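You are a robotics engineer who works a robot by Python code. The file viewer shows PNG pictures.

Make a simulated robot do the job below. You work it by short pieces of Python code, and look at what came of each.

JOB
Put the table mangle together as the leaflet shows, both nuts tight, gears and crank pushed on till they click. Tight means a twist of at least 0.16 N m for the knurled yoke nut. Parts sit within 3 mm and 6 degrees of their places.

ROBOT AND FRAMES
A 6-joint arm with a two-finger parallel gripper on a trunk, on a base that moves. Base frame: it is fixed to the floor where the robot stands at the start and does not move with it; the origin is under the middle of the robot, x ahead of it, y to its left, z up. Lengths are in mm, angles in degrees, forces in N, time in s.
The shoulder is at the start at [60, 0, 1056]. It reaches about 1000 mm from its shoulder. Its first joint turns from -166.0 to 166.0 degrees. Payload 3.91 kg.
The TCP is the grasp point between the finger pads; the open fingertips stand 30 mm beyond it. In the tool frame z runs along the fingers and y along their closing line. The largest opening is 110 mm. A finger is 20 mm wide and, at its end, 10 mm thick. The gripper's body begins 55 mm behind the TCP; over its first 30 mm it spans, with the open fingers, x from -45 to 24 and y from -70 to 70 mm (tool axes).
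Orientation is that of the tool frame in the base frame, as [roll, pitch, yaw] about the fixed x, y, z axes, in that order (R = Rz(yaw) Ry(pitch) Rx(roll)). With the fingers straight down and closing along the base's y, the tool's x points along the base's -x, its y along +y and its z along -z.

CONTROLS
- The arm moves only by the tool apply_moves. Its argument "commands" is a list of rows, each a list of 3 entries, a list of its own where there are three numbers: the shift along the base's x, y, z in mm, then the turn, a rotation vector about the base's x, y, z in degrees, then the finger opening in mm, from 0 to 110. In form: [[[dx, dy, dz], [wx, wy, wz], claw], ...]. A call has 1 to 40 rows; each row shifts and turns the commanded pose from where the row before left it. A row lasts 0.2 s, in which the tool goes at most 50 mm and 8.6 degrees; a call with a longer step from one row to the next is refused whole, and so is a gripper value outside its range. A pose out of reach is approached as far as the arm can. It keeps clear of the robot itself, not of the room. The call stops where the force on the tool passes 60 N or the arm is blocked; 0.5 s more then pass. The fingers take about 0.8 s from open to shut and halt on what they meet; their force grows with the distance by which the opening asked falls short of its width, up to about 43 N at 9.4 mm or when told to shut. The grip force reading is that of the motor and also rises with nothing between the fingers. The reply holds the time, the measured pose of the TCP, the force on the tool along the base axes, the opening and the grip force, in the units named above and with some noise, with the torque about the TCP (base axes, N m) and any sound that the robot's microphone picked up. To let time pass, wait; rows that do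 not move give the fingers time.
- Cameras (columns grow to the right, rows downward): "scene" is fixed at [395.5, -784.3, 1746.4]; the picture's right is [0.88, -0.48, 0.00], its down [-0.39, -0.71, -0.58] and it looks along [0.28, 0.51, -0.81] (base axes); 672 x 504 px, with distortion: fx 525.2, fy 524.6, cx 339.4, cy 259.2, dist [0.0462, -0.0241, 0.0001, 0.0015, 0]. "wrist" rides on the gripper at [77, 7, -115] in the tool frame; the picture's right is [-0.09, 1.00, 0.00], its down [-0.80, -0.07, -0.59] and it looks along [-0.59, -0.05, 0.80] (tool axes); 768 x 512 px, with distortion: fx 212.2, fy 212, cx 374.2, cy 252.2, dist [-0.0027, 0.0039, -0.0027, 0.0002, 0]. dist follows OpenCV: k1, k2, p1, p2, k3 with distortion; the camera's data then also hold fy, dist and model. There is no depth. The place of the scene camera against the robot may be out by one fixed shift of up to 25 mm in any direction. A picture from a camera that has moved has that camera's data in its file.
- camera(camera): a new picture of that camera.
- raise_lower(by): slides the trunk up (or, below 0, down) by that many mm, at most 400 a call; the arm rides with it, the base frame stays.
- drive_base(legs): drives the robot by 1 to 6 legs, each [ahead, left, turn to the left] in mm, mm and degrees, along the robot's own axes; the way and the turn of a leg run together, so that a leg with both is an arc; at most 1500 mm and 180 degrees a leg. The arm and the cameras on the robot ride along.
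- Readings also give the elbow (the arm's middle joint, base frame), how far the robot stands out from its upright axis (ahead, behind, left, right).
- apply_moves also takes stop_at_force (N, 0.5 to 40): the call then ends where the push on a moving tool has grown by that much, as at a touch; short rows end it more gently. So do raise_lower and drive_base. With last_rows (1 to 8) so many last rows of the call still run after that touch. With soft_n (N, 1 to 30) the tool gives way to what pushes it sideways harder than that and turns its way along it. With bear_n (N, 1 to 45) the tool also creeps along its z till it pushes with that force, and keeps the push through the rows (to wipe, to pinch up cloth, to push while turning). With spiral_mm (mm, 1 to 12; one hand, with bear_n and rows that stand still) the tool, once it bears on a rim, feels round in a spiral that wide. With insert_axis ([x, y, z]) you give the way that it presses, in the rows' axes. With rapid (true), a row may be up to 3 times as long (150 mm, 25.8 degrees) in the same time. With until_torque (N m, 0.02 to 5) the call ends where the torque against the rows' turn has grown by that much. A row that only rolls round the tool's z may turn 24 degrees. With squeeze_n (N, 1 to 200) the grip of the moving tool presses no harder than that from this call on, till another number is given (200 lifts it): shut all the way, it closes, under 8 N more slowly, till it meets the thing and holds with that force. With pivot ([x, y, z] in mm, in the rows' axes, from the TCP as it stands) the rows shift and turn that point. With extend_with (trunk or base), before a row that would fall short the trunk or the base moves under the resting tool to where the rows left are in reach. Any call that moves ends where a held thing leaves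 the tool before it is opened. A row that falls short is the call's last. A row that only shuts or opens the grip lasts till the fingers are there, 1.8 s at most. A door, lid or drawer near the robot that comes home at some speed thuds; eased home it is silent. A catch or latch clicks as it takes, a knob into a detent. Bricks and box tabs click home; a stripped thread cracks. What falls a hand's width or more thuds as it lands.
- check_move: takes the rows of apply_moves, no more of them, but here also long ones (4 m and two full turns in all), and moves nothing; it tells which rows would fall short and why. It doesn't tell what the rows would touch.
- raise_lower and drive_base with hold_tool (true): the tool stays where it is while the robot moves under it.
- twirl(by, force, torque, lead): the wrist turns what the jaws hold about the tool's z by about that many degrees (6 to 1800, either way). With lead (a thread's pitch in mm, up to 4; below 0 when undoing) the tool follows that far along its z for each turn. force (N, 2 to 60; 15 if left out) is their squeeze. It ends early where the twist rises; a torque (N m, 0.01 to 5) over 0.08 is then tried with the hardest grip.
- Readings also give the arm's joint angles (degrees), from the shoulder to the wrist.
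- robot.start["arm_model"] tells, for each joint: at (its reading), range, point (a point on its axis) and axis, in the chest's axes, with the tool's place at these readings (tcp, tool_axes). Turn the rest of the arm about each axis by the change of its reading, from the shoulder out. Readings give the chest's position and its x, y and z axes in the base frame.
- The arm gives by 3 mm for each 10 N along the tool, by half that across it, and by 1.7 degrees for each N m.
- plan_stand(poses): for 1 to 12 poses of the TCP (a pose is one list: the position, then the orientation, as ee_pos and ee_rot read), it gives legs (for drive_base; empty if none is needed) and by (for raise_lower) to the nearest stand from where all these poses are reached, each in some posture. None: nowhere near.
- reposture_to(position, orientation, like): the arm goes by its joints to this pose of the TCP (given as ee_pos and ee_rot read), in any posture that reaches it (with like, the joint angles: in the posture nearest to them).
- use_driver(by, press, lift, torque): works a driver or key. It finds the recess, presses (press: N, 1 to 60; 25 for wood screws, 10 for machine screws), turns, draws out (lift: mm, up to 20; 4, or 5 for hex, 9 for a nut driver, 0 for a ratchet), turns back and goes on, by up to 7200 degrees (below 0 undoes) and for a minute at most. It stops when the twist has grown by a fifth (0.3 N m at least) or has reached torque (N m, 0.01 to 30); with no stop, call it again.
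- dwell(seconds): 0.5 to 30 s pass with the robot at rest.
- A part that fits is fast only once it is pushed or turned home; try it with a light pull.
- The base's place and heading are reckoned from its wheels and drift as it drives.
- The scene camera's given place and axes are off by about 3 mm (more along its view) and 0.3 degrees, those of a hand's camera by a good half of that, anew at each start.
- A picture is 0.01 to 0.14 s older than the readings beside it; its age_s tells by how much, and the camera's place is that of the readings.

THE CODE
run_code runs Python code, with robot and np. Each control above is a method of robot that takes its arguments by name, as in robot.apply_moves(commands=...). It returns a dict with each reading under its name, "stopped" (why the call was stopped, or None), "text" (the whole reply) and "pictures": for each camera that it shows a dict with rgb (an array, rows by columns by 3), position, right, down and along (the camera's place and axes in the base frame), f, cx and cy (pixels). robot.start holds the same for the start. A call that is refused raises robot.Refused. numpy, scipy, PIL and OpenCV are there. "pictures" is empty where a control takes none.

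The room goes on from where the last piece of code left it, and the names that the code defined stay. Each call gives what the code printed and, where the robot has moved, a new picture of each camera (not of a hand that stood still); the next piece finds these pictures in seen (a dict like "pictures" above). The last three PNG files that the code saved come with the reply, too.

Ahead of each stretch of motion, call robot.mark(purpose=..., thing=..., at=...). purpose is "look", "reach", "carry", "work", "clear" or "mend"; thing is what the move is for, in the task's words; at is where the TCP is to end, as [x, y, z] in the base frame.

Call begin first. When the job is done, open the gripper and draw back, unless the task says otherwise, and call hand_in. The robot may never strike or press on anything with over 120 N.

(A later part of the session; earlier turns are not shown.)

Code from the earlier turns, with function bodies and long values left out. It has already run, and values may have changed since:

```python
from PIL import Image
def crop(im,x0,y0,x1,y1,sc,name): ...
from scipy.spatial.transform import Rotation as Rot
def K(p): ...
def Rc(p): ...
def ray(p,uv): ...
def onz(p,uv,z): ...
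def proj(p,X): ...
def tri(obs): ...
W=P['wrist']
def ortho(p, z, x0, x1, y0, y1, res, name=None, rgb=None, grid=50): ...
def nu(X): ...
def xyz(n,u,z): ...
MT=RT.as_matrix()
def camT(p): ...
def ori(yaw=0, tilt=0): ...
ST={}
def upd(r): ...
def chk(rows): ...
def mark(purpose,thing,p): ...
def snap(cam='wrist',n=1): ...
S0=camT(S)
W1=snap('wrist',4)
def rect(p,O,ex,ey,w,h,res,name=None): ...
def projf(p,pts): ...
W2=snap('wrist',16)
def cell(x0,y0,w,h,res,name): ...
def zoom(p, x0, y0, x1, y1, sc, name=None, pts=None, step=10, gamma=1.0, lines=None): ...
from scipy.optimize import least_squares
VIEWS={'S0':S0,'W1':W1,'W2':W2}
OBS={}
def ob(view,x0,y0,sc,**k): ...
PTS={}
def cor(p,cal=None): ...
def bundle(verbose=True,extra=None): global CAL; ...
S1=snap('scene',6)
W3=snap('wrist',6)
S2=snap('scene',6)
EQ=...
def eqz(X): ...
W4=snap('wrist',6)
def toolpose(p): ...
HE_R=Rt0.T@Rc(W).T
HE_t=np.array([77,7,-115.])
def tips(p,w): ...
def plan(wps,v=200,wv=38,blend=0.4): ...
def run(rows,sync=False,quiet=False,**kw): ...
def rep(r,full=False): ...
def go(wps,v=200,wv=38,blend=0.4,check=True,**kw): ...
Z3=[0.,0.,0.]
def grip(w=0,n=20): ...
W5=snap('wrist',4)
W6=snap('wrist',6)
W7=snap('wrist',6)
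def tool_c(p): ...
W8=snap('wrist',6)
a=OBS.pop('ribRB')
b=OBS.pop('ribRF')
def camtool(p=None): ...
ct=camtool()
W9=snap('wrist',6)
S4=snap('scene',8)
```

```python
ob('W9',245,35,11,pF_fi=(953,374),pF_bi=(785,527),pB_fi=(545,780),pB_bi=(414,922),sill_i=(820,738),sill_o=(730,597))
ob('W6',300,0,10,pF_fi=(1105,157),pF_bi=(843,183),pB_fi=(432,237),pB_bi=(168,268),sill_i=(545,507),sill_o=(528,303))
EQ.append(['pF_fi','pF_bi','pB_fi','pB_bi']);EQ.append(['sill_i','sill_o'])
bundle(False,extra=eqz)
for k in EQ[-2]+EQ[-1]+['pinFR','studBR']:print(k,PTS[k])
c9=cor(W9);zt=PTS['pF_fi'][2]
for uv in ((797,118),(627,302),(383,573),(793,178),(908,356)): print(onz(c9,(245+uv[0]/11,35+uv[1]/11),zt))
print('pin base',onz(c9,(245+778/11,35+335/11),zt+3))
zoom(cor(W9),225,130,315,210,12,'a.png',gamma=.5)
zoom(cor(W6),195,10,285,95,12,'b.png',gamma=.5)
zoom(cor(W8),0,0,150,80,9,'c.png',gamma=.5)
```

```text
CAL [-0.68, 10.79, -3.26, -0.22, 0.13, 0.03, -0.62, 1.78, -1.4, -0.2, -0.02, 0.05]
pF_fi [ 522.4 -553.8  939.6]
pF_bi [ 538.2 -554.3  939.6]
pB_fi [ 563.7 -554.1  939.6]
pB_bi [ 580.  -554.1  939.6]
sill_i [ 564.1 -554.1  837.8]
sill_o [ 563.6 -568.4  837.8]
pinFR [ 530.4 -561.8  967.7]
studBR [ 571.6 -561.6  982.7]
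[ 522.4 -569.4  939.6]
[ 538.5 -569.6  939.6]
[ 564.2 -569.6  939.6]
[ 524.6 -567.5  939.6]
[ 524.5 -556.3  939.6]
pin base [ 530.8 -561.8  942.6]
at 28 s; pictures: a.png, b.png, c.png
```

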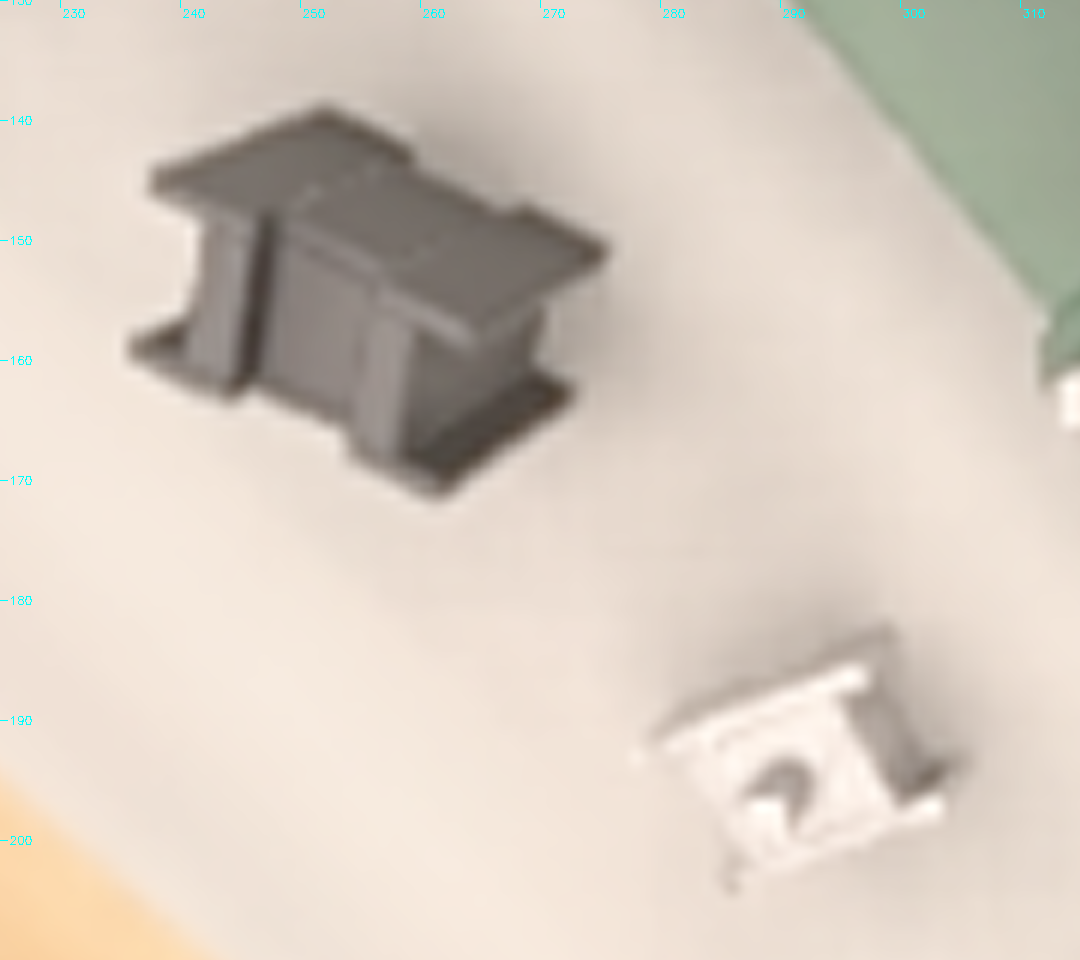

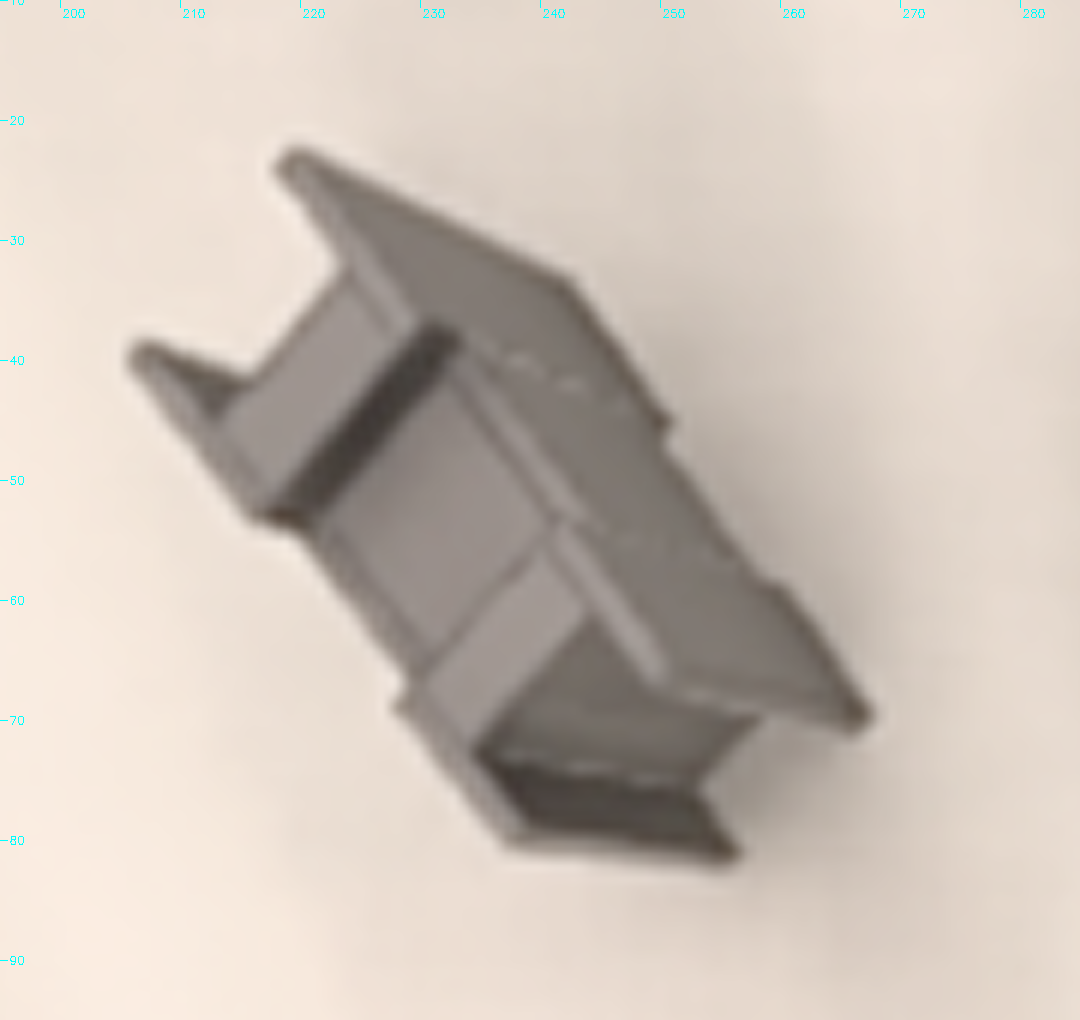

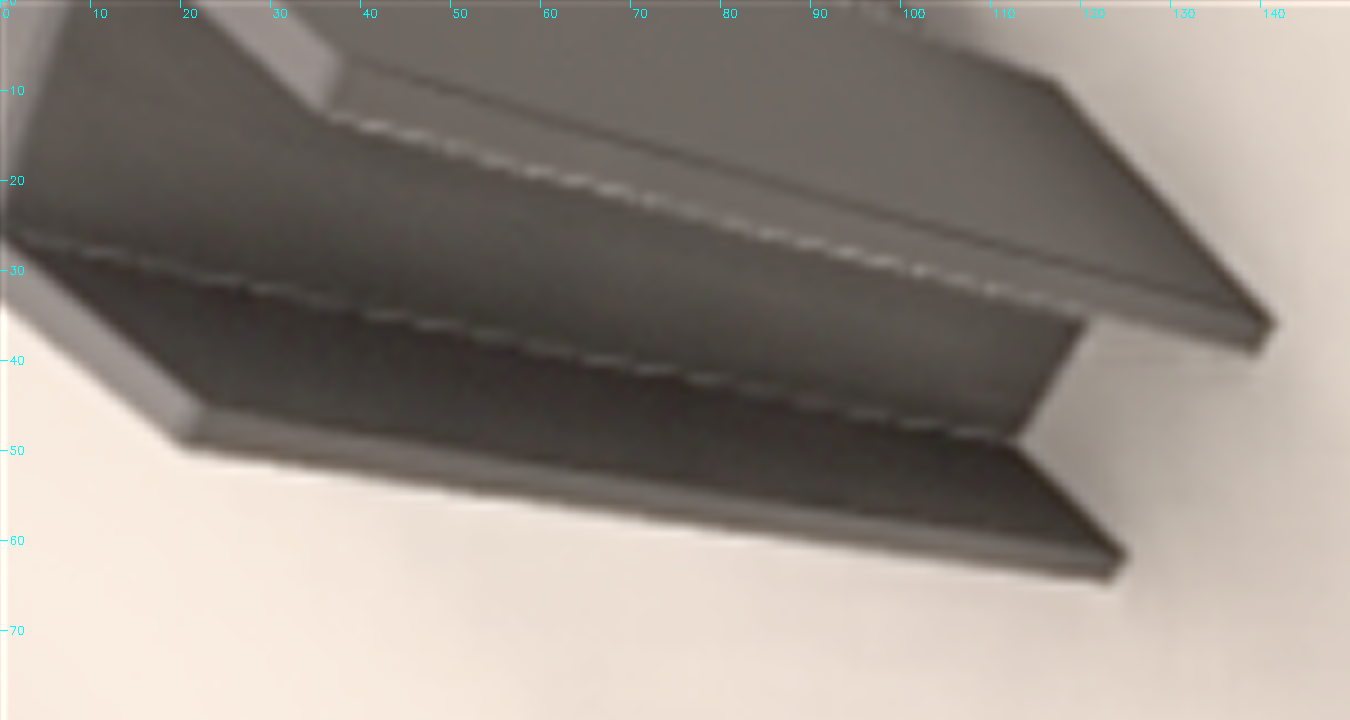

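```python
ob('W6',195,10,12,k1T1=(300,145),k1T2=(125,362),k1T3=(505,845),k1T4=(672,677),k1B1=(572,278),k1B4=(878,712))
ob('W9',225,130,12,k1T1=(152,170),k1T2=(125,360),k1T3=(438,503),k1T4=(478,330),k1B1=(325,103),k1B4=(612,243))
ob('W8',0,0,9,k1T4=(345,58),k1T3=(185,447),k1B4=(1278,322))
EQ.append(['k1T1','k1T2','k1T3','k1T4']);EQ.append(['k1B1','k1B4'])
bundle(False,extra=eqz)
for k in EQ[-2]+EQ[-1]:print(k,PTS[k])
print([np.linalg.norm(PTS[a]-PTS[b]) for a,b in (('k1T1','k1T2'),('k1T3','k1T4'),('k1T1','k1T4'),('k1T2','k1T3'))])
def Rz(a): return Rot.from_euler('z',a,degrees=True).as_matrix()
def prism(poly,z0,z1,c,yaw):
    poly=np.array(poly,float);Ls=[]
    f=lambda q,z:(Rz(yaw)@np.c_[q,np.full(len(q),z)].T).T+[c[0],c[1],0]
    for z in (z0,z1): Ls.append(f(np.vstack([poly,poly[:1]]),z))
    for q in poly: Ls.append(np.vstack([f([q],z0),f([q],z1)]))
    return Ls
def Hpoly(L=40,Wd=22,cl=24.6,sw=17.2):
    a,b,c,d=L/2,Wd/2,cl/2,sw/2
    return [(a,b),(a,d),(c,d),(c,-d),(a,-d),(a,-b),(-a,-b),(-a,-d),(-c,-d),(-c,d),(-a,d),(-a,b)]
def box(lo,hi,t=np.zeros(3),R=np.eye(3)):
    Ls=prism([(lo[0],lo[1]),(hi[0],lo[1]),(hi[0],hi[1]),(lo[0],hi[1])],lo[2],hi[2],(0,0),0)
    return [t+L@R.T for L in Ls]
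def handlines(t,R,w):
    Ls=box((-45,-70,-85),(24,70,-55),t,R)
    Ls+=box((-10,w/2,-55),(10,w/2+10,30),t,R)+box((-10,-w/2-10,-55),(10,-w/2,30),t,R)
    Ls+=box((-12,-12,-24),(12,12,0),t+R@HE_t,R@HE_R)
    return Ls
zoom(cor(S1),220,45,340,140,9,'a.png',lines=handlines(*tool_c(W2),110),gamma=.7)
zoom(cor(S2),185,110,280,215,9,'b.png',lines=handlines(*tool_c(W3),80),gamma=.7)
zoom(cor(S4),285,135,385,245,9,'c.png',lines=handlines(*tool_c(W9),68),gamma=.7)
```

```text
CAL [-0.64, 11.17, -3.06, -0.24, 0.14, 0.04, -0.56, 1.95, -1.32, -0.17, -0.02, 0.06]
k1T1 [ 687.9 -583.7  837.7]
k1T2 [ 708.5 -573.4  837.7]
k1T3 [ 692.3 -541.7  837.7]
k1T4 [ 672.  -552.   837.7]
k1B1 [ 688.5 -583.8  793.6]
k1B4 [ 672.1 -552.2  793.6]
[np.float64(23.053175371741123), np.float64(22.727182143311612), np.float64(35.45362184649541), np.float64(35.57545024128545)]
at 28 s; pictures: a.png, b.png, c.png
```

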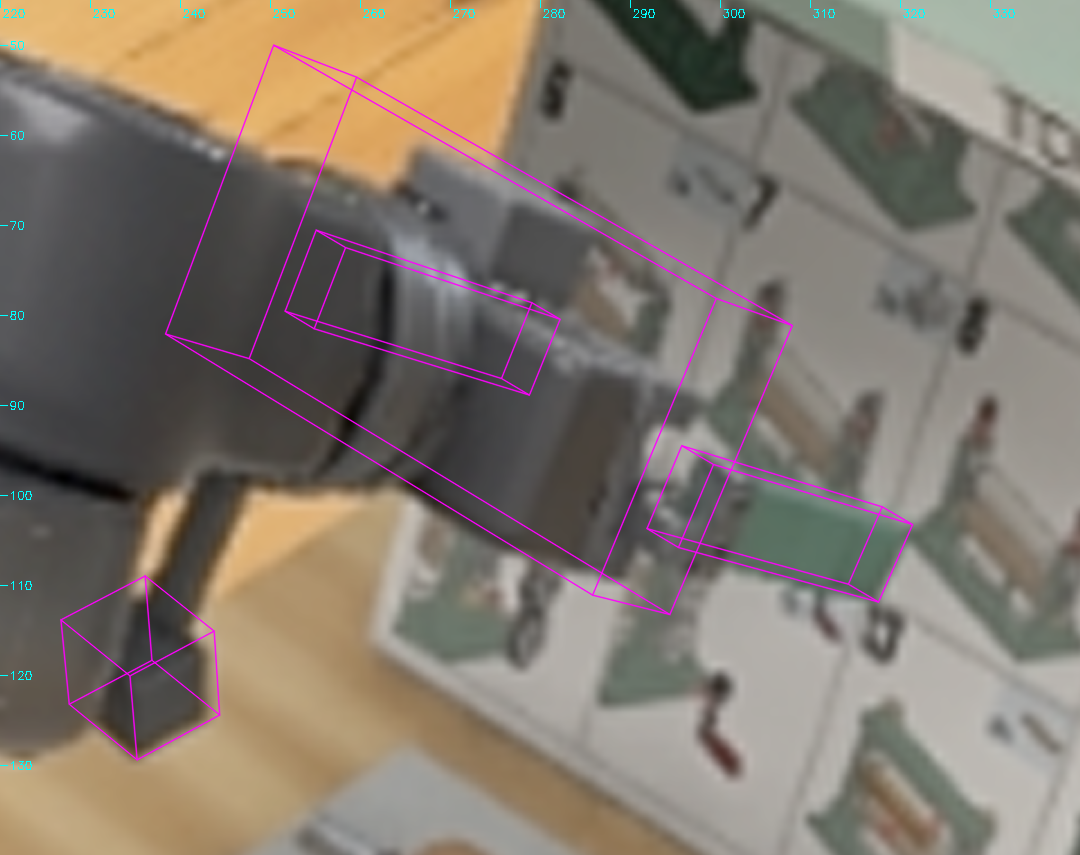

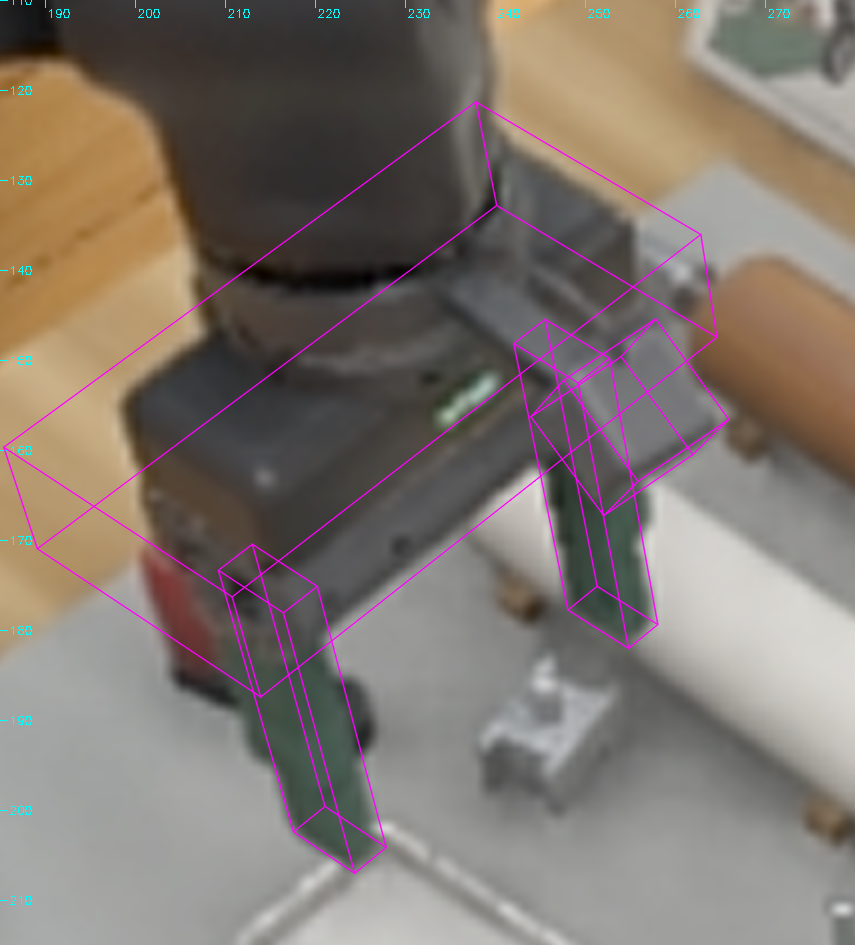

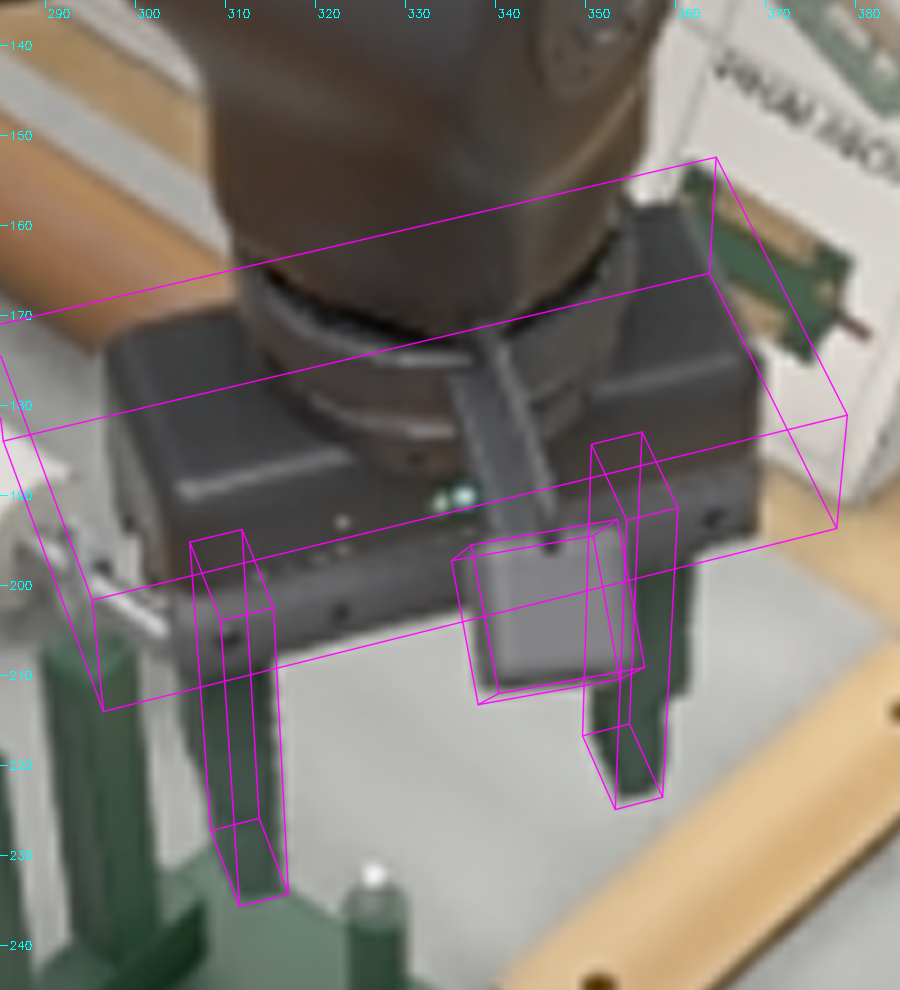

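```python
ZM=793.6
Sc=cor(S4)
def Hpoly(L=36,Wd=23,cl=24.6,sw=17.2):
    a,b,c,d=L/2,Wd/2,cl/2,sw/2
    return [(a,b),(a,d),(c,d),(c,-d),(a,-d),(a,-b),(-a,-b),(-a,-d),(-c,-d),(-c,d),(-a,d),(-a,b)]
def quad(p,z,x0,y0,sc,uvs):
    X=np.array([onz(p,(x0+a/sc,y0+b/sc),z) for a,b in uvs]);c=X.mean(0)
    e1=(X[1]-X[0]+X[2]-X[3])/2;e2=(X[3]-X[0]+X[2]-X[1])/2
    print('c',c,'len',round(np.linalg.norm(e1),1),round(np.linalg.norm(e2),1),'ang',round(np.degrees(np.arctan2(e1[1],e1[0])),1),round(np.degrees(np.arctan2(e2[1],e2[0])),1));return c
for h in (14,18):
    quad(Sc,ZM+h,355,310,8,[(745,182),(868,118),(920,197),(790,255)])
    quad(Sc,ZM+h,355,310,8,[(803,1140),(958,1062),(1010,1158),(858,1232)])
quad(Sc,ZM+44,355,310,8,[(70,470),(192,560),(252,500),(130,405)])
print(onz(Sc,(355+785/8,310+280/8),ZM),onz(Sc,(355+853/8,310+1250/8),ZM),onz(Sc,(355+180/8,310+642/8),ZM))
```

```text
c [ 629.1 -717.9  807.6] len 37.4 22.8 ang -21.5 -114.8
c [ 447.8 -858.9  807.6] len 38.6 21.2 ang -24.0 -114.7
c [ 626.9 -718.5  811.6] len 37.3 22.7 ang -21.5 -114.8
c [ 446.4 -858.9  811.6] len 38.5 21.1 ang -24.0 -114.7
c [ 447.4 -650.6  837.6] len 35.1 21.0 ang -88.2 -1.7
[ 608.  -721.6  793.6] [ 427.1 -861.9  793.6] [ 436.1 -668.9  793.6]
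at 28 s; pictures: none, as the robot has not moved
```

```python
c9=cor(W9);c6=cor(W6);Sc=cor(S0);c1=cor(W1)
print(tri([(c9,(245+1130/11,35+182/11)),(c6,(300+1118/10,228/10)),(Sc,(255+850/8,190+1068/8))]))
print(tri([(c9,(245+1228/11,35+345/11)),(c6,(300+1115/10,452/10)),(Sc,(255+811/8,190+1040/8)),(c1,(90+470/6,140+562/6))]))
zoom(Sc,345,290,395,340,20,'a.png',gamma=.6,lines=box((506,-569.6,808.6),(596,-554,830))+box((522.4,-569.6,830),(538.4,-554,940)))
def cyl(c,axis,r,a,b,n=32):
    c=np.array(c,float);axis=np.array(axis,float)/np.linalg.norm(axis);e1=np.cross(axis,[0,0,1.]) if abs(axis[2])<.9 else np.array([1.,0,0]);e1/=np.linalg.norm(e1);e2=np.cross(axis,e1)
    th=np.linspace(0,2*np.pi,n+1)[:,None];ring=r*(np.cos(th)*e1+np.sin(th)*e2)
    return [c+axis*a+ring,c+axis*b+ring]
zoom(cor(W4),0,40,300,290,5,'b.png')
zoom(cor(W5),0,60,290,300,5,'c.png')
```

```text
(array([ 506.7, -568.6,  834.3]), [0.5, 0.3, 0.7])
(array([ 507.7, -554.5,  841.9]), [2.1, 1.8, 5.9, 6.2])
at 28 s; pictures: a.png, b.png, c.png
```

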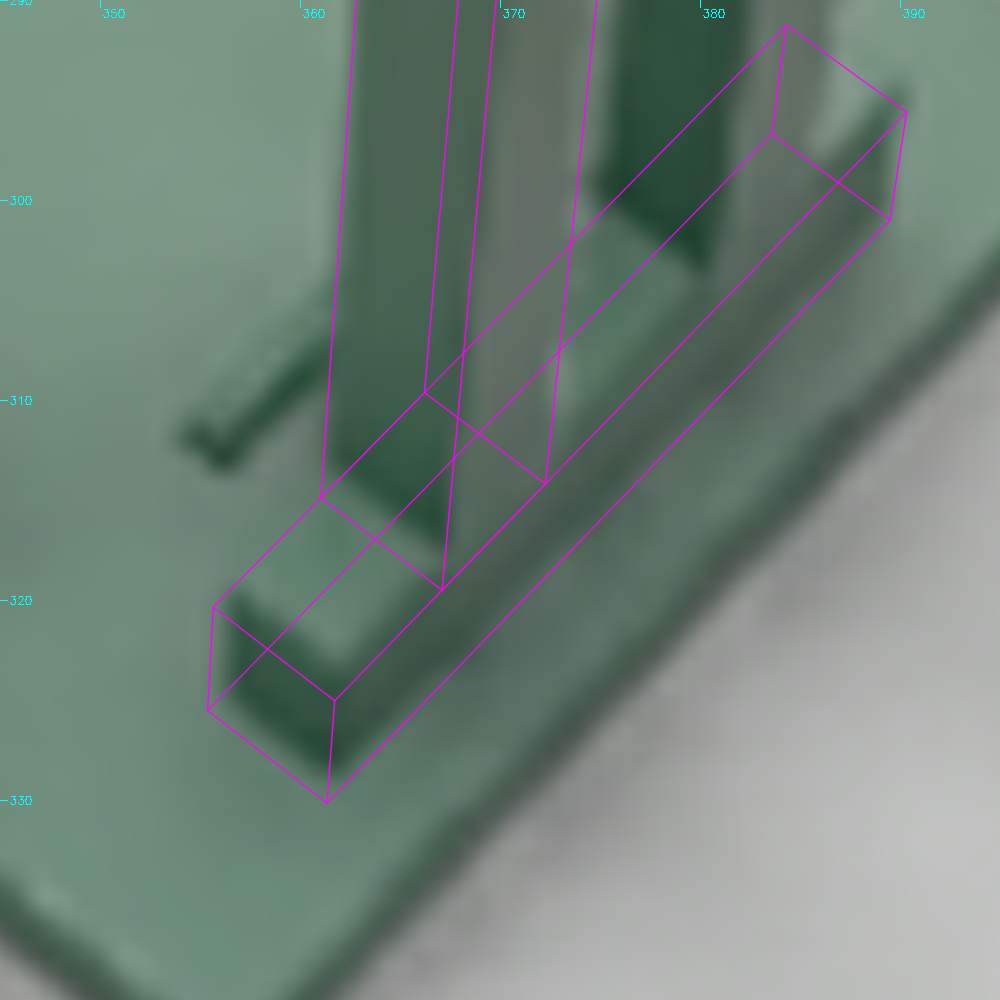

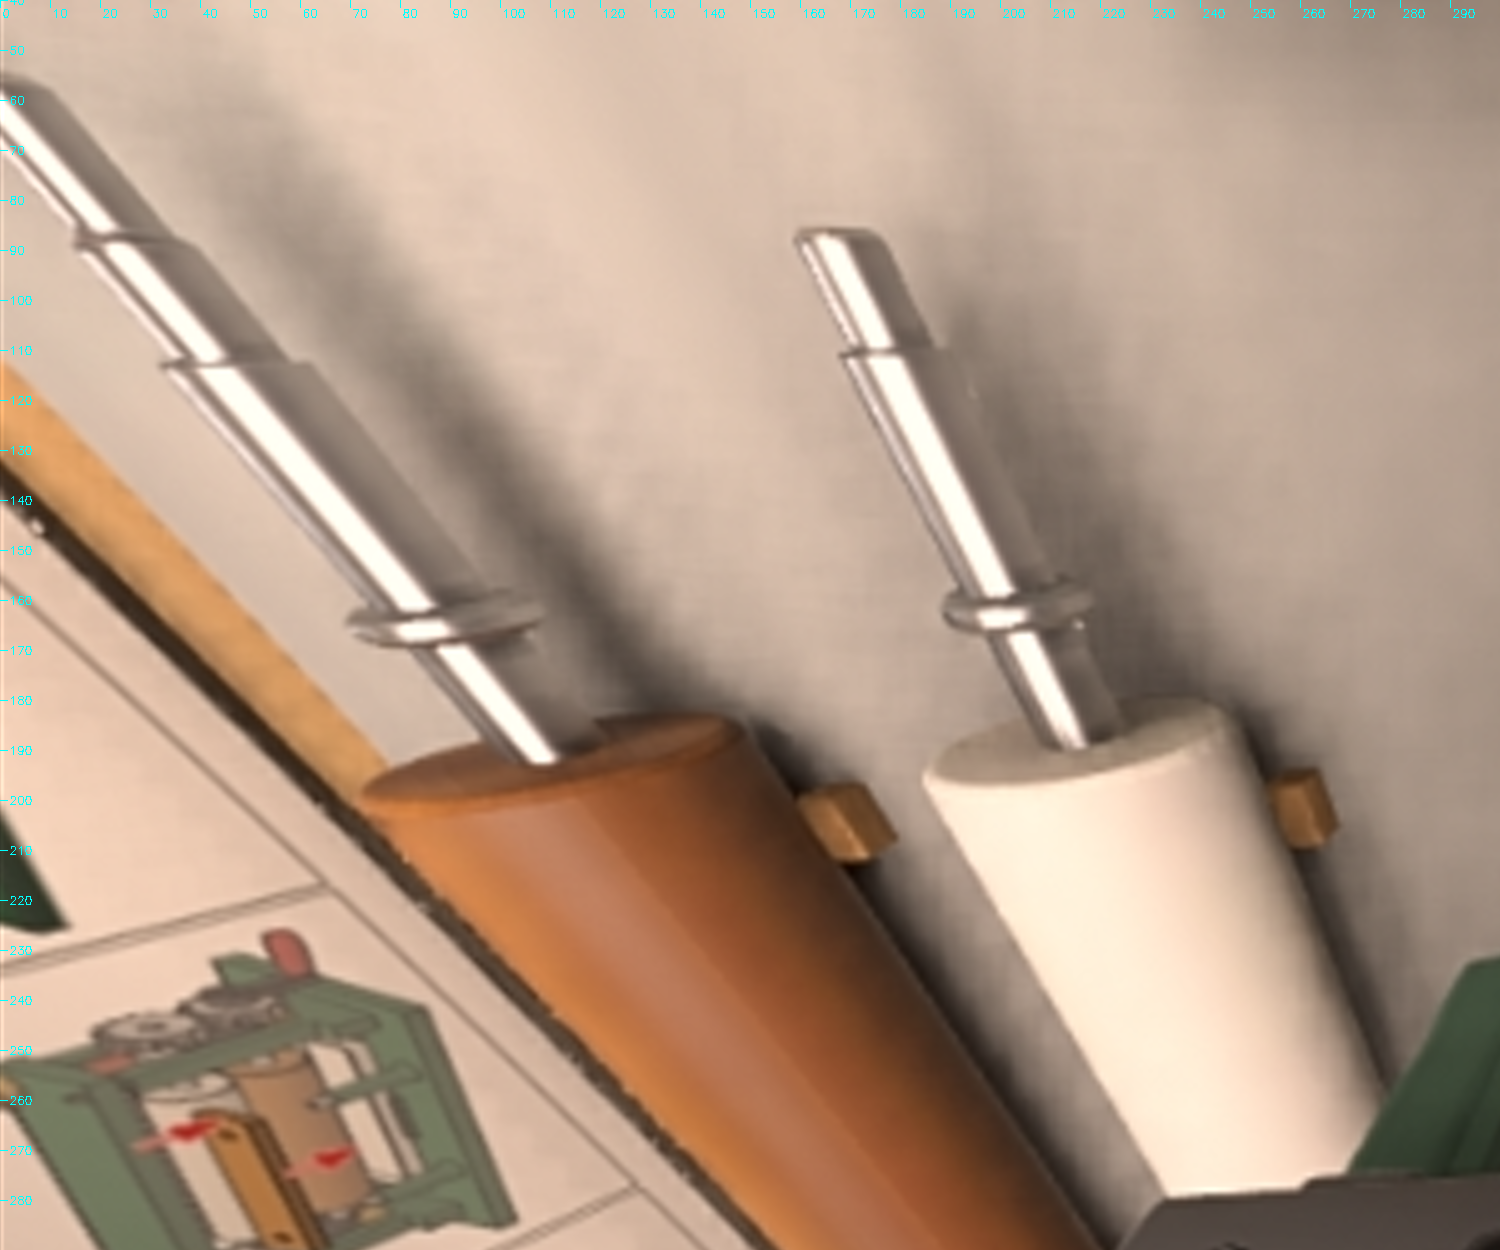

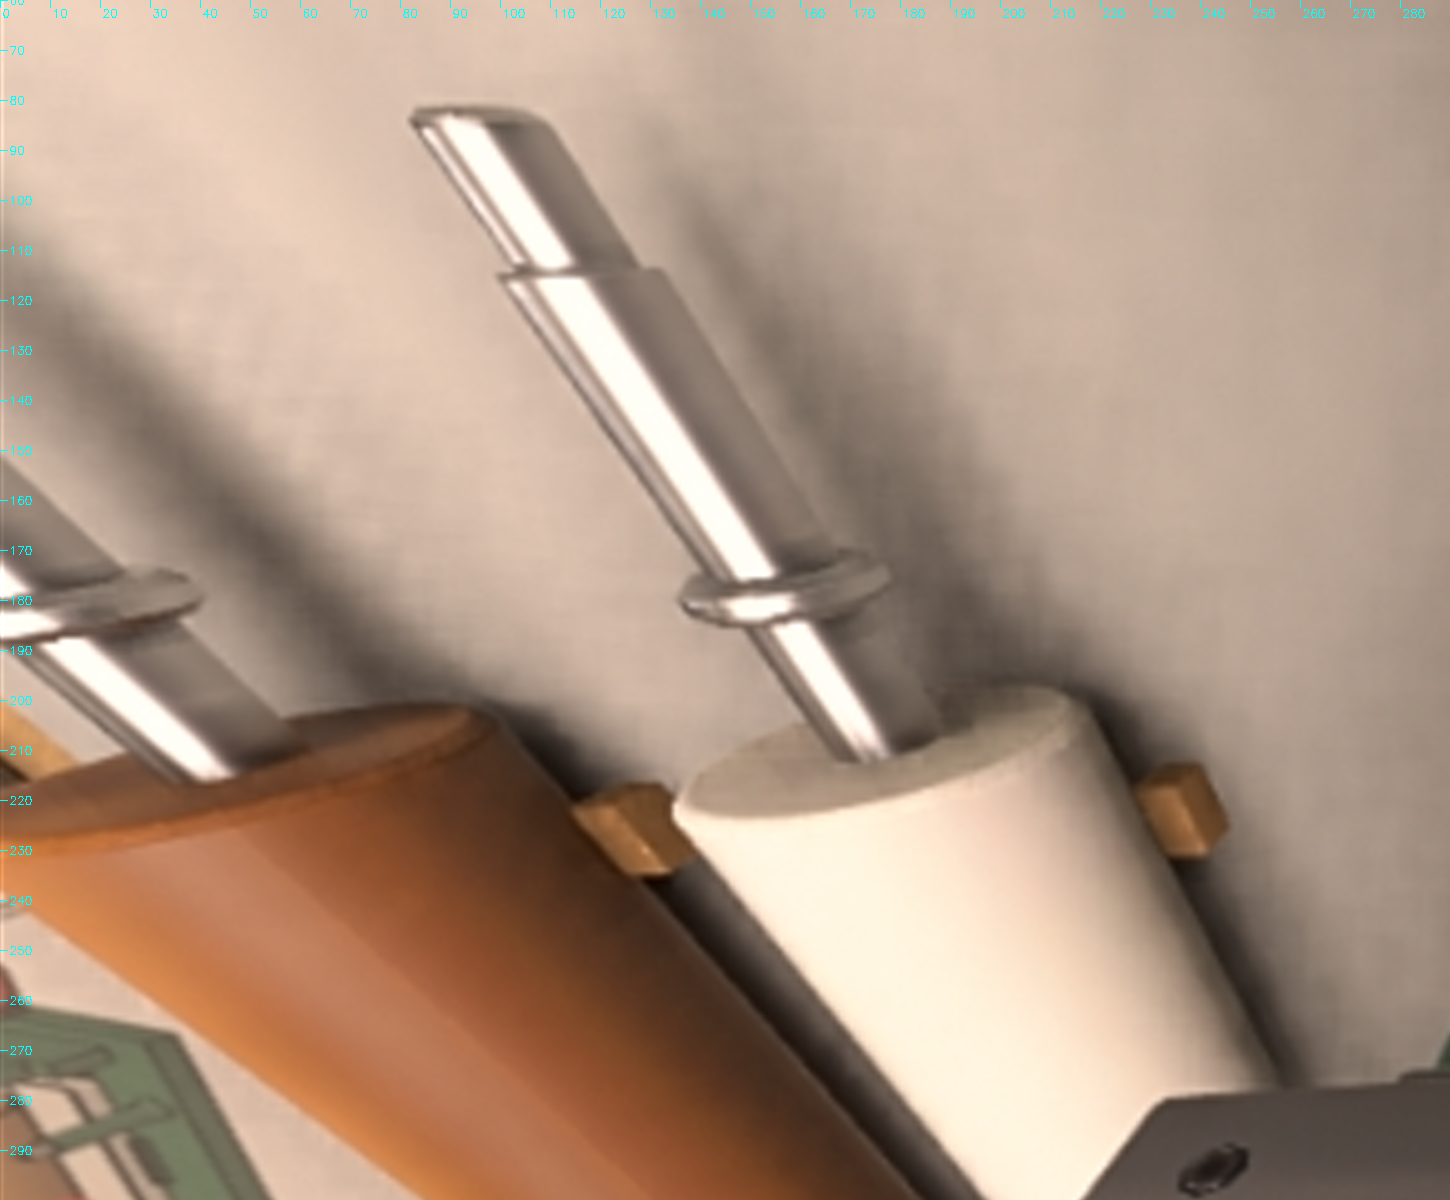

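```python
AM=robot.start['arm_model']
Q0=np.array(AM['at']);AP=np.array(AM['point']);AX=np.array(AM['axis']);TCP0=np.array(AM['tcp']);TA0=np.array(AM['tool_axes']).T
LO=np.array(AM['range'])[:,0];HI=np.array(AM['range'])[:,1];JI=[0,1,3,4,5,6]
def chest(): 
    r=ST['r'];return MT.T@np.array(r['chest position']),MT.T@np.array(r['chest axes']).T
def fk(q,full=False):
    c,C=chest();R=np.eye(3);t=np.zeros(3);pts=[];axs=[]
    for i in JI:
        a=AX[i]/np.linalg.norm(AX[i]);Ri=Rot.from_rotvec(a*np.radians(q[i]-Q0[i])).as_matrix()
        pts.append(c+C@(R@AP[i]+t));axs.append(C@R@a)
        t=R@(AP[i]-Ri@AP[i])+t;R=R@Ri
    p=c+C@(R@TCP0+t);Rt=Rot.from_matrix(C@R@TA0)
    return (p,Rt,pts,axs) if full else (p,Rt)
def ik(p,R,q0):
    def f(x):
        q=np.zeros(7);q[JI]=x;pp,RR=fk(q)
        return np.r_[pp-p,(RR*R.inv()).as_rotvec(degrees=True)*4,(x-np.array(q0)[JI])*1e-3]
    s=least_squares(f,np.array(q0,float)[JI]);q=np.zeros(7);q[JI]=s.x
    return q
def qnow(): return np.array(ST['r']['joint angles'],float)
def tcp_from_tip(tip,R): return np.array(tip,float)-30*R.as_matrix()[:,2]
print(qnow(),fk(qnow())[0],ST['p'])
for nm,tip,R in (('br1',(622.6,-715.3,803),ori(-23,43)),('br1up',(622.6,-715.3,870),ori(-23,43)),('Rtop',(544,-562,985),ori(0,43)),('Rbot',(544,-562,846),ori(0,43)),('br2',(441,-856,803),ori(-24,43)),('br2up',(441,-856,870),ori(-24,43)),('Ltop',(544,-332,985),ori(0,43)),('Lbot',(544,-332,846),ori(0,43))):
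    print(nm,ik(tcp_from_tip(tip,R),R,[20,20,0,120,0,-30,0]))
p,R,pts,axs=fk(qnow(),True);wc=pts[4]
Ls=[np.array([wc-100*axs[4],wc+100*axs[4]])]
for d in (-40,40,75): Ls+=cyl(wc,axs[4],42,d,d)[:1]
print(axs[4],wc)
zoom(cor(S4),230,60,390,220,7,'a.png',lines=Ls,gamma=.7)
q2=[-40.2,50.7,0,85.9,0,43.3,-52.7]
q1=ik(tool_c(W2)[0],Rot.from_matrix(tool_c(W2)[1]),[-30,30,0,90,50,30,0]);print(q1)
p,R,pts,axs=fk(q1,True);wc=pts[4];Ls=[np.array([wc-100*axs[4],wc+100*axs[4]])]
for d in (-40,40,75): Ls+=cyl(wc,axs[4],42,d,d)[:1]
zoom(cor(S1),160,20,320,160,7,'b.png',lines=Ls,gamma=.7)
```

```text
[ -9.9  26.7   0.   92.    0.3  61.2 -50.2] [ 547.  -460.5 1040.4] [ 547.7 -459.  1039.5]
br1 [ 16.9  56.9   0.  101.1  11.6 -21.3  -6.4]
br1up [ 17.2  47.    0.  101.   20.  -11.6 -15.4]
Rtop [  5.7  22.1   0.  125.  -21.4 -10.6  16.9]
Rbot [  4.9  48.    0.  124.7  -5.7 -35.8   1. ]
br2 [ 50.1  56.7   0.  115.  -31.  -35.8   6.2]
br2up [ 51.   46.1   0.  117.5 -39.4 -29.3  15.1]
Ltop [ -20.9   21.7    0.   109.4  118.6  -16.1 -104. ]
Lbot [-33.3  46.    0.  112.1  55.6 -27.  -26.9]
[-0.2  1.   0. ] [ 547.  -461.6 1245.4]
[-35.   52.3   0.   76.  -74.8  26.7  97.2]
at 28 s; pictures: a.png, b.png
```

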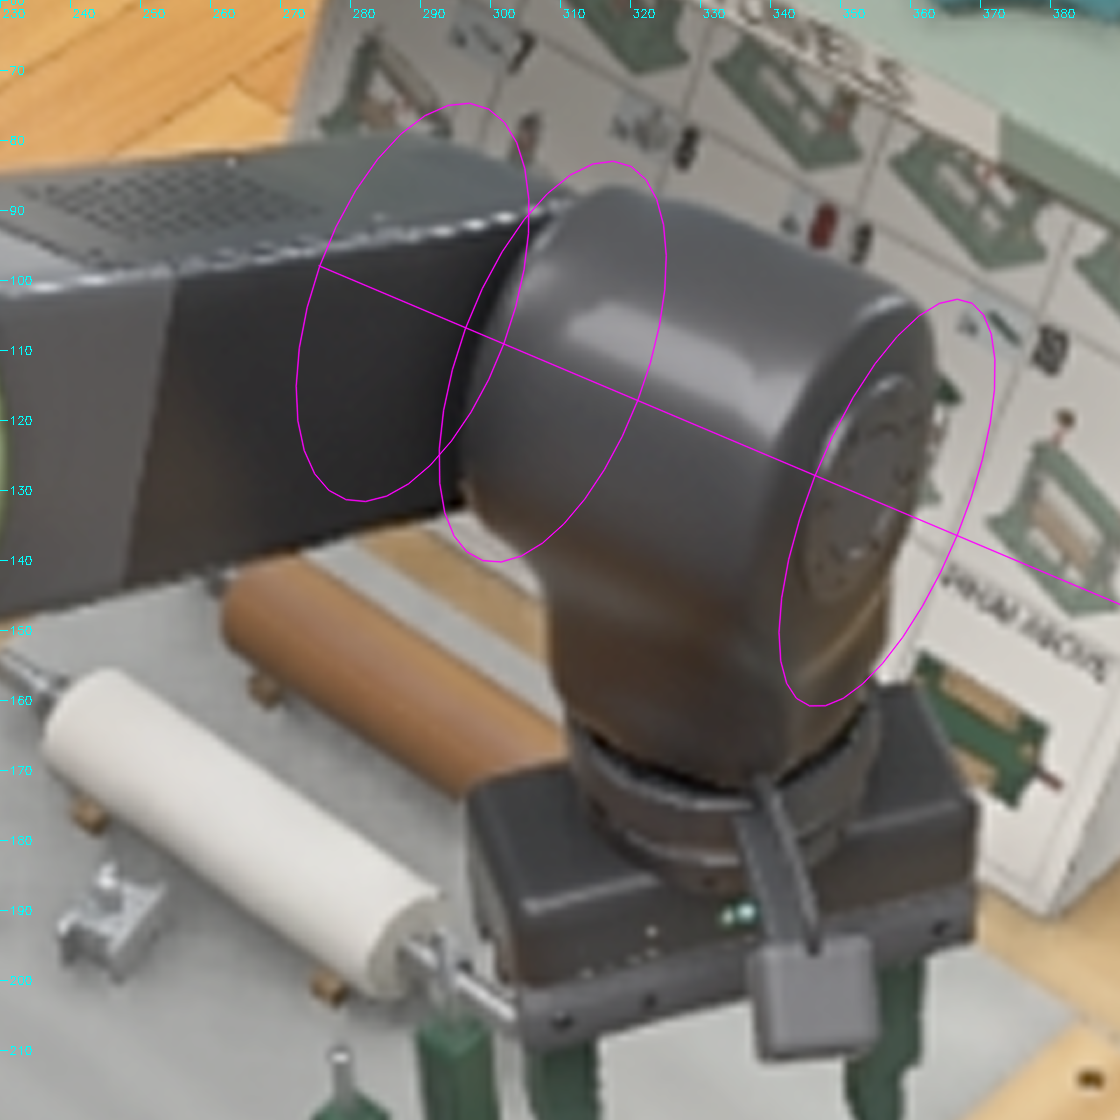

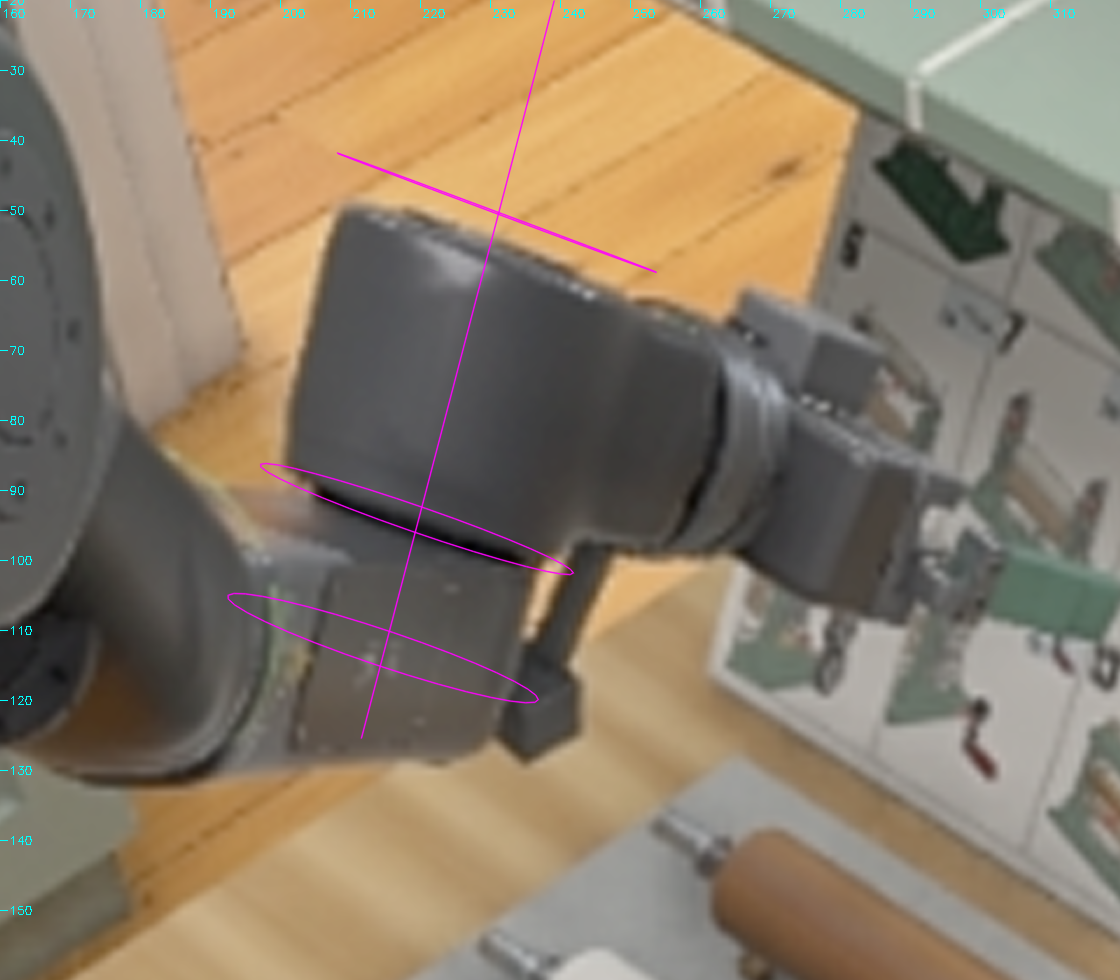

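```python
def iks(p,R):
    out=[]
    az=np.degrees(np.arctan2(p[1]+470,p[0]-105))
    for j5 in (-150,-90,-30,30,90,150):
        for j6 in (-40,40):
            q=ik(p,R,[-az-8,40,0,100,j5,j6,-j5]);pp,RR=fk(q)
            q=(q+180)%360-180
            if np.linalg.norm(pp-p)<.5 and (RR*R.inv()).magnitude()<.01 and q[3]>0 and abs(q[0])<100 and not any(np.abs(q-o).max()<1 for o in out): out.append(q)
    return out
for nm,tip,R in (('br1',(622.6,-715.3,803),ori(-23,43)),('br1up',(622.6,-715.3,900),ori(-23,43)),('Rtop',(544,-562,985),ori(0,43)),('Rbot',(544,-562,846),ori(0,43)),('br2',(441,-856,803),ori(-24,43)),('br2up',(441,-856,900),ori(-24,43)),('Ltop',(544,-332,985),ori(0,43)),('Lbot',(544,-332,846),ori(0,43)),
   ('br1 above',(622.6,-715.3,803),ori(157,-43)),('Rtop above',(544,-562,985),ori(180,-43)),('Ltop above',(544,-332,985),ori(180,-43))):
    print(nm,[q.round().astype(int).tolist() for q in iks(tcp_from_tip(tip,R),R)])
```

```text
br1 [[34, 57, 0, 99, 157, 20, -167], [17, 57, 0, 101, 12, -21, -6]]
br1up [[21, 42, 0, 96, 60, -1, -59], [19, 42, 0, 98, 43, -4, -40]]
Rtop [[10, 20, 0, 113, 56, 9, -64], [6, 22, 0, 125, -21, -11, 17]]
Rbot [[27, 46, 0, 117, 140, 29, -164], [5, 48, 0, 125, -6, -36, 1]]
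br2 [[50, 57, 0, 115, -31, -36, 6], [63, 54, 0, 101, 112, 27, -145]]
br2up [[52, 42, 0, 118, -45, -26, 21], [58, 39, 0, 102, 85, 23, -111]]
Ltop [[-19, 24, 0, 125, -131, 17, 146], [-21, 22, 0, 109, 119, -16, -104]]
Lbot [[-15, 48, 0, 124, -162, 35, 176], [-33, 46, 0, 112, 56, -27, -27]]
br1 above [[17, 57, 0, 101, 12, -21, 174], [34, 57, 0, 99, 157, 20, 13]]
Rtop above [[6, 22, 0, 125, -21, -11, -163], [11, 20, 0, 113, 56, 9, 116]]
Ltop above [[-21, 22, 0, 109, 119, -16, 76], [-19, 24, 0, 125, -131, 17, -34]]
at 28 s; pictures: none, as the robot has not moved
```

```python
def smin(q):
    p,R,pts,axs=fk(q,True)
    J=np.array([np.r_[np.cross(a,p-o)/300,a] for o,a in zip(pts,axs)]).T
    return np.linalg.svd(J)[1][-1]
r0=dict(ST['r'])
for dz in (0,-100,-150,-200):
    ST['r']=dict(r0);ST['r']['chest position']=list(np.array(r0['chest position'])+[0,0,dz])
    print(dz)
    for nm,tip,R in (('br1',(624,-716,803),ori(-23,19)),('Rtop',(546,-562,985),ori(0,19)),('Rbot',(546,-562,887),ori(0,19)),('br2',(443,-857,803),ori(-24,19)),('Lbot',(546,-332,887),ori(0,19)),('brown',(770,-105,805),ori(90,0)),('blk2',(447,-650,825),ori(-88,0))):
        q=ik(tcp_from_tip(tip,R),R,[0,30,0,100,0,40,0]);print('  ',nm,q.round(),round(smin(q),2),np.linalg.norm(fk(q)[0]-tcp_from_tip(tip,R)).round(1))
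ST['r']=r0;print(smin(qnow()))
```

```text
0
   br1 [18. 55.  0. 90. -6. 16. 11.] 0.15 0.0
   Rtop [  4.  23.   0. 105.   2.  33.  -5.] 0.27 0.0
   Rbot [  4.  36.   0. 109.   4.  16.  -8.] 0.15 0.0
   br2 [  56.   52.    0.  107. -112.  -11.   82.] 0.05 0.0
   Lbot [-29.  37.   0. 113. -35.  16.  62.] 0.1 0.0
   brown [-34.  82.   0.  20.  -0.  78. -56.] 0.24 0.0
   blk2 [ 18.  43.   0. 109.  -0.  28.  71.] 0.28 0.0
-100
   br1 [18. 44.  0. 89. -4. 29.  8.] 0.26 0.0
   Rtop [ 4. 14.  0. 97.  2. 50. -4.] 0.37 0.0
   Rbot [  4.  23.   0. 105.   2.  33.  -5.] 0.28 0.0
   br2 [ 44.  38.   0.  96.  14.  28. -31.] 0.27 0.0
   Lbot [-30.  25.   0. 106. -17.  34.  43.] 0.27 0.0
   brown [-34.  75.   0.  18.  -0.  86. -56.] 0.23 0.0
   blk2 [ 18.  30.   0. 107.  -0.  44.  71.] 0.39 0.0
-150
   br1 [18. 39.  0. 87. -3. 35.  7.] 0.31 0.0
   Rtop [ 4. 11.  0. 92.  1. 58. -4.] 0.41 0.0
   Rbot [  4.  18.   0. 101.   2.  42.  -5.] 0.33 0.0
   br2 [ 44.  33.   0.  94.  11.  35. -28.] 0.32 0.0
   Lbot [-30.  20.   0. 102. -14.  43.  39.] 0.33 0.0
   brown [-34.  73.   0.  14.  -0.  92. -56.] 0.21 0.0
   blk2 [ 17.  24.   0. 104.  -0.  52.  71.] 0.44 0.0
-200
   br1 [18. 34.  0. 84. -3. 42.  7.] 0.36 0.0
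   Rtop [ 4.  9.  0. 86.  1. 66. -4.] 0.44 0.0
   Rbot [ 4. 14.  0. 97.  2. 50. -4.] 0.37 0.0
   br2 [ 44.  28.   0.  92.  10.  42. -26.] 0.36 0.0
   Lbot [-30.  16.   0.  97. -12.  51.  37.] 0.38 0.0
   brown [-34.  73.   0.   8.  -0.  99. -56.] 0.16 0.0
   blk2 [ 17.  19.   0. 100.  -0.  61.  71.] 0.47 0.0
0.49128582555293626
at 28 s; pictures: none, as the robot has not moved
```

```python
R1=ori(-23,19)
def blockgrasp(c,yaw,tilt,n0,ztip):
    R=ori(yaw,tilt);tip=np.array([c[0],c[1],ztip])+Rz(yaw)@[n0,0,0];return tcp_from_tip(tip,R),R
g,R1=blockgrasp((629,-718),-23,19,-5,803)
mark('reach','brass bearing',g)
go([dict(p=(585,-630,1042),R=ori(5,12),w=55),dict(p=g+[0,0,160],R=R1,w=48)],wv=42)
r=rep(robot.raise_lower(by=-100));ST['cp']=ST['cp']+[0,0,-100];print(ST['cp'],r['trunk travel left (down, up)'],r['joint angles'])
W10=snap('wrist',6);VIEWS['W10']=W10
zoom(cor(W10),120,0,620,280,3,'a.png',step=20,pts=[PTS[k] for k in PTS if k[:2]!='tr'],lines=prism(Hpoly(),ZM,ZM+14,(629,-718),-23))
zoom(cor(W10),330,140,420,220,12,'b.png',gamma=.8)
```

```text
t31.7 p [ 614.1 -712.8  990.6] rpy [ -0.3 -19.1 -23.1] F [ 0.3  0.1 -0.8] M [-0.01, 0.0, -0.02] w 47.7 g 0.0 stop None
    meas-cmd [-1.3 -0.5 -0.8] [-0.3  0.  -0.2]
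t33.5 p [ 615.  -712.   893.4] rpy [ -0.3 -19.1 -23.1] F [ 0.5 -0.3  0.9] M [-0.01, 0.03, 0.0] w 47.7 g 0.0 stop None
[ 614.9 -712.4  891.1] [-371.0, 169.0] [17.7, 37.6, 0.0, 86.7, -3.3, 36.9, 7.6]
Traceback (most recent call last):
  File "code34", line 10, in <module>
    zoom(cor(W10),120,0,620,280,3,'a.png',step=20,pts=[PTS[k] for k in PTS if k[:2]!='tr'],lines=prism(Hpoly(),ZM,ZM+14,(629,-718),-23))
    ~~~~^^^^^^^^^^^^^^^^^^^^^^^^^^^^^^^^^^^^^^^^^^^^^^^^^^^^^^^^^^^^^^^^^^^^^^^^^^^^^^^^^^^^^^^^^^^^^^^^^^^^^^^^^^^^^^^^^^^^^^^^^^^^^^^^
  File "code9", line 14, in zoom
    cv2.drawMarker(im,(int(round((uv[0]-x0)*sc)),int(round((uv[1]-y0)*sc))),(255,0,255),cv2.MARKER_CROSS,9,1)
    ~~~~~~~~~~~~~~^^^^^^^^^^^^^^^^^^^^^^^^^^^^^^^^^^^^^^^^^^^^^^^^^^^^^^^^^^^^^^^^^^^^^^^^^^^^^^^^^^^^^^^^^^^
cv2.error: OpenCV(4.12.0) :-1: error: (-5:Bad argument) in function 'drawMarker'
> Overload resolution failed:
>  - Can't parse 'position'. Sequence item with index 0 has a wrong type
>  - Can't parse 'position'. Sequence item with index 0 has a wrong type
at 33 s; pictures: scene, wrist
```

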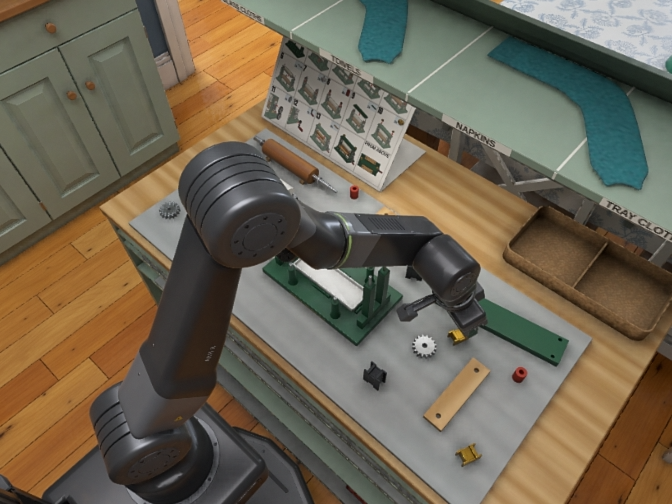

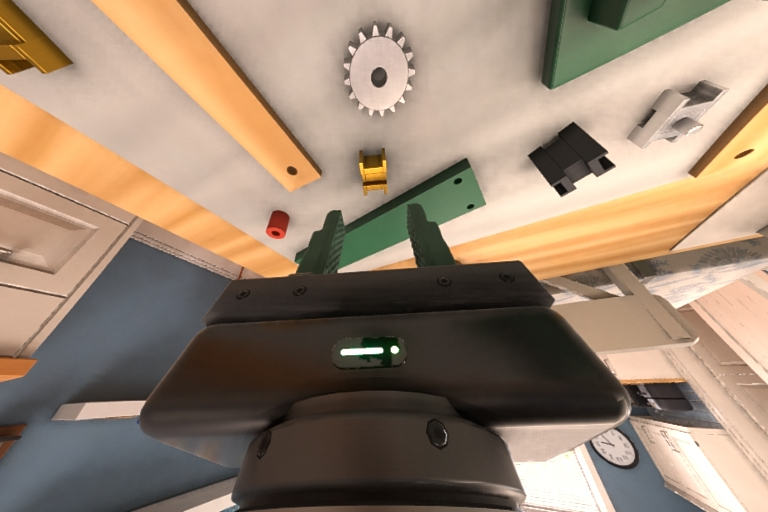

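```python
_projf=projf
def projf(p,pts): return np.clip(np.nan_to_num(_projf(p,pts)),-5000,5000)
zoom(cor(W10),230,0,768,280,2.8,'a.png',step=20,pts=[PTS[k] for k in PTS if k[:2]!='tr'])
a=zoom(cor(W10),345,135,405,205,13,gamma=.8,lines=prism(Hpoly(),ZM,ZM+14,(629,-718),-23))
b=zoom(cor(W10),345,135,405,205,13,gamma=.8)
Image.fromarray(np.hstack([a,b])).save('b.png')
zoom(cor(W10),330,10,430,125,9,'c.png')
```

```text
at 33 s; pictures: a.png, b.png, c.png
```

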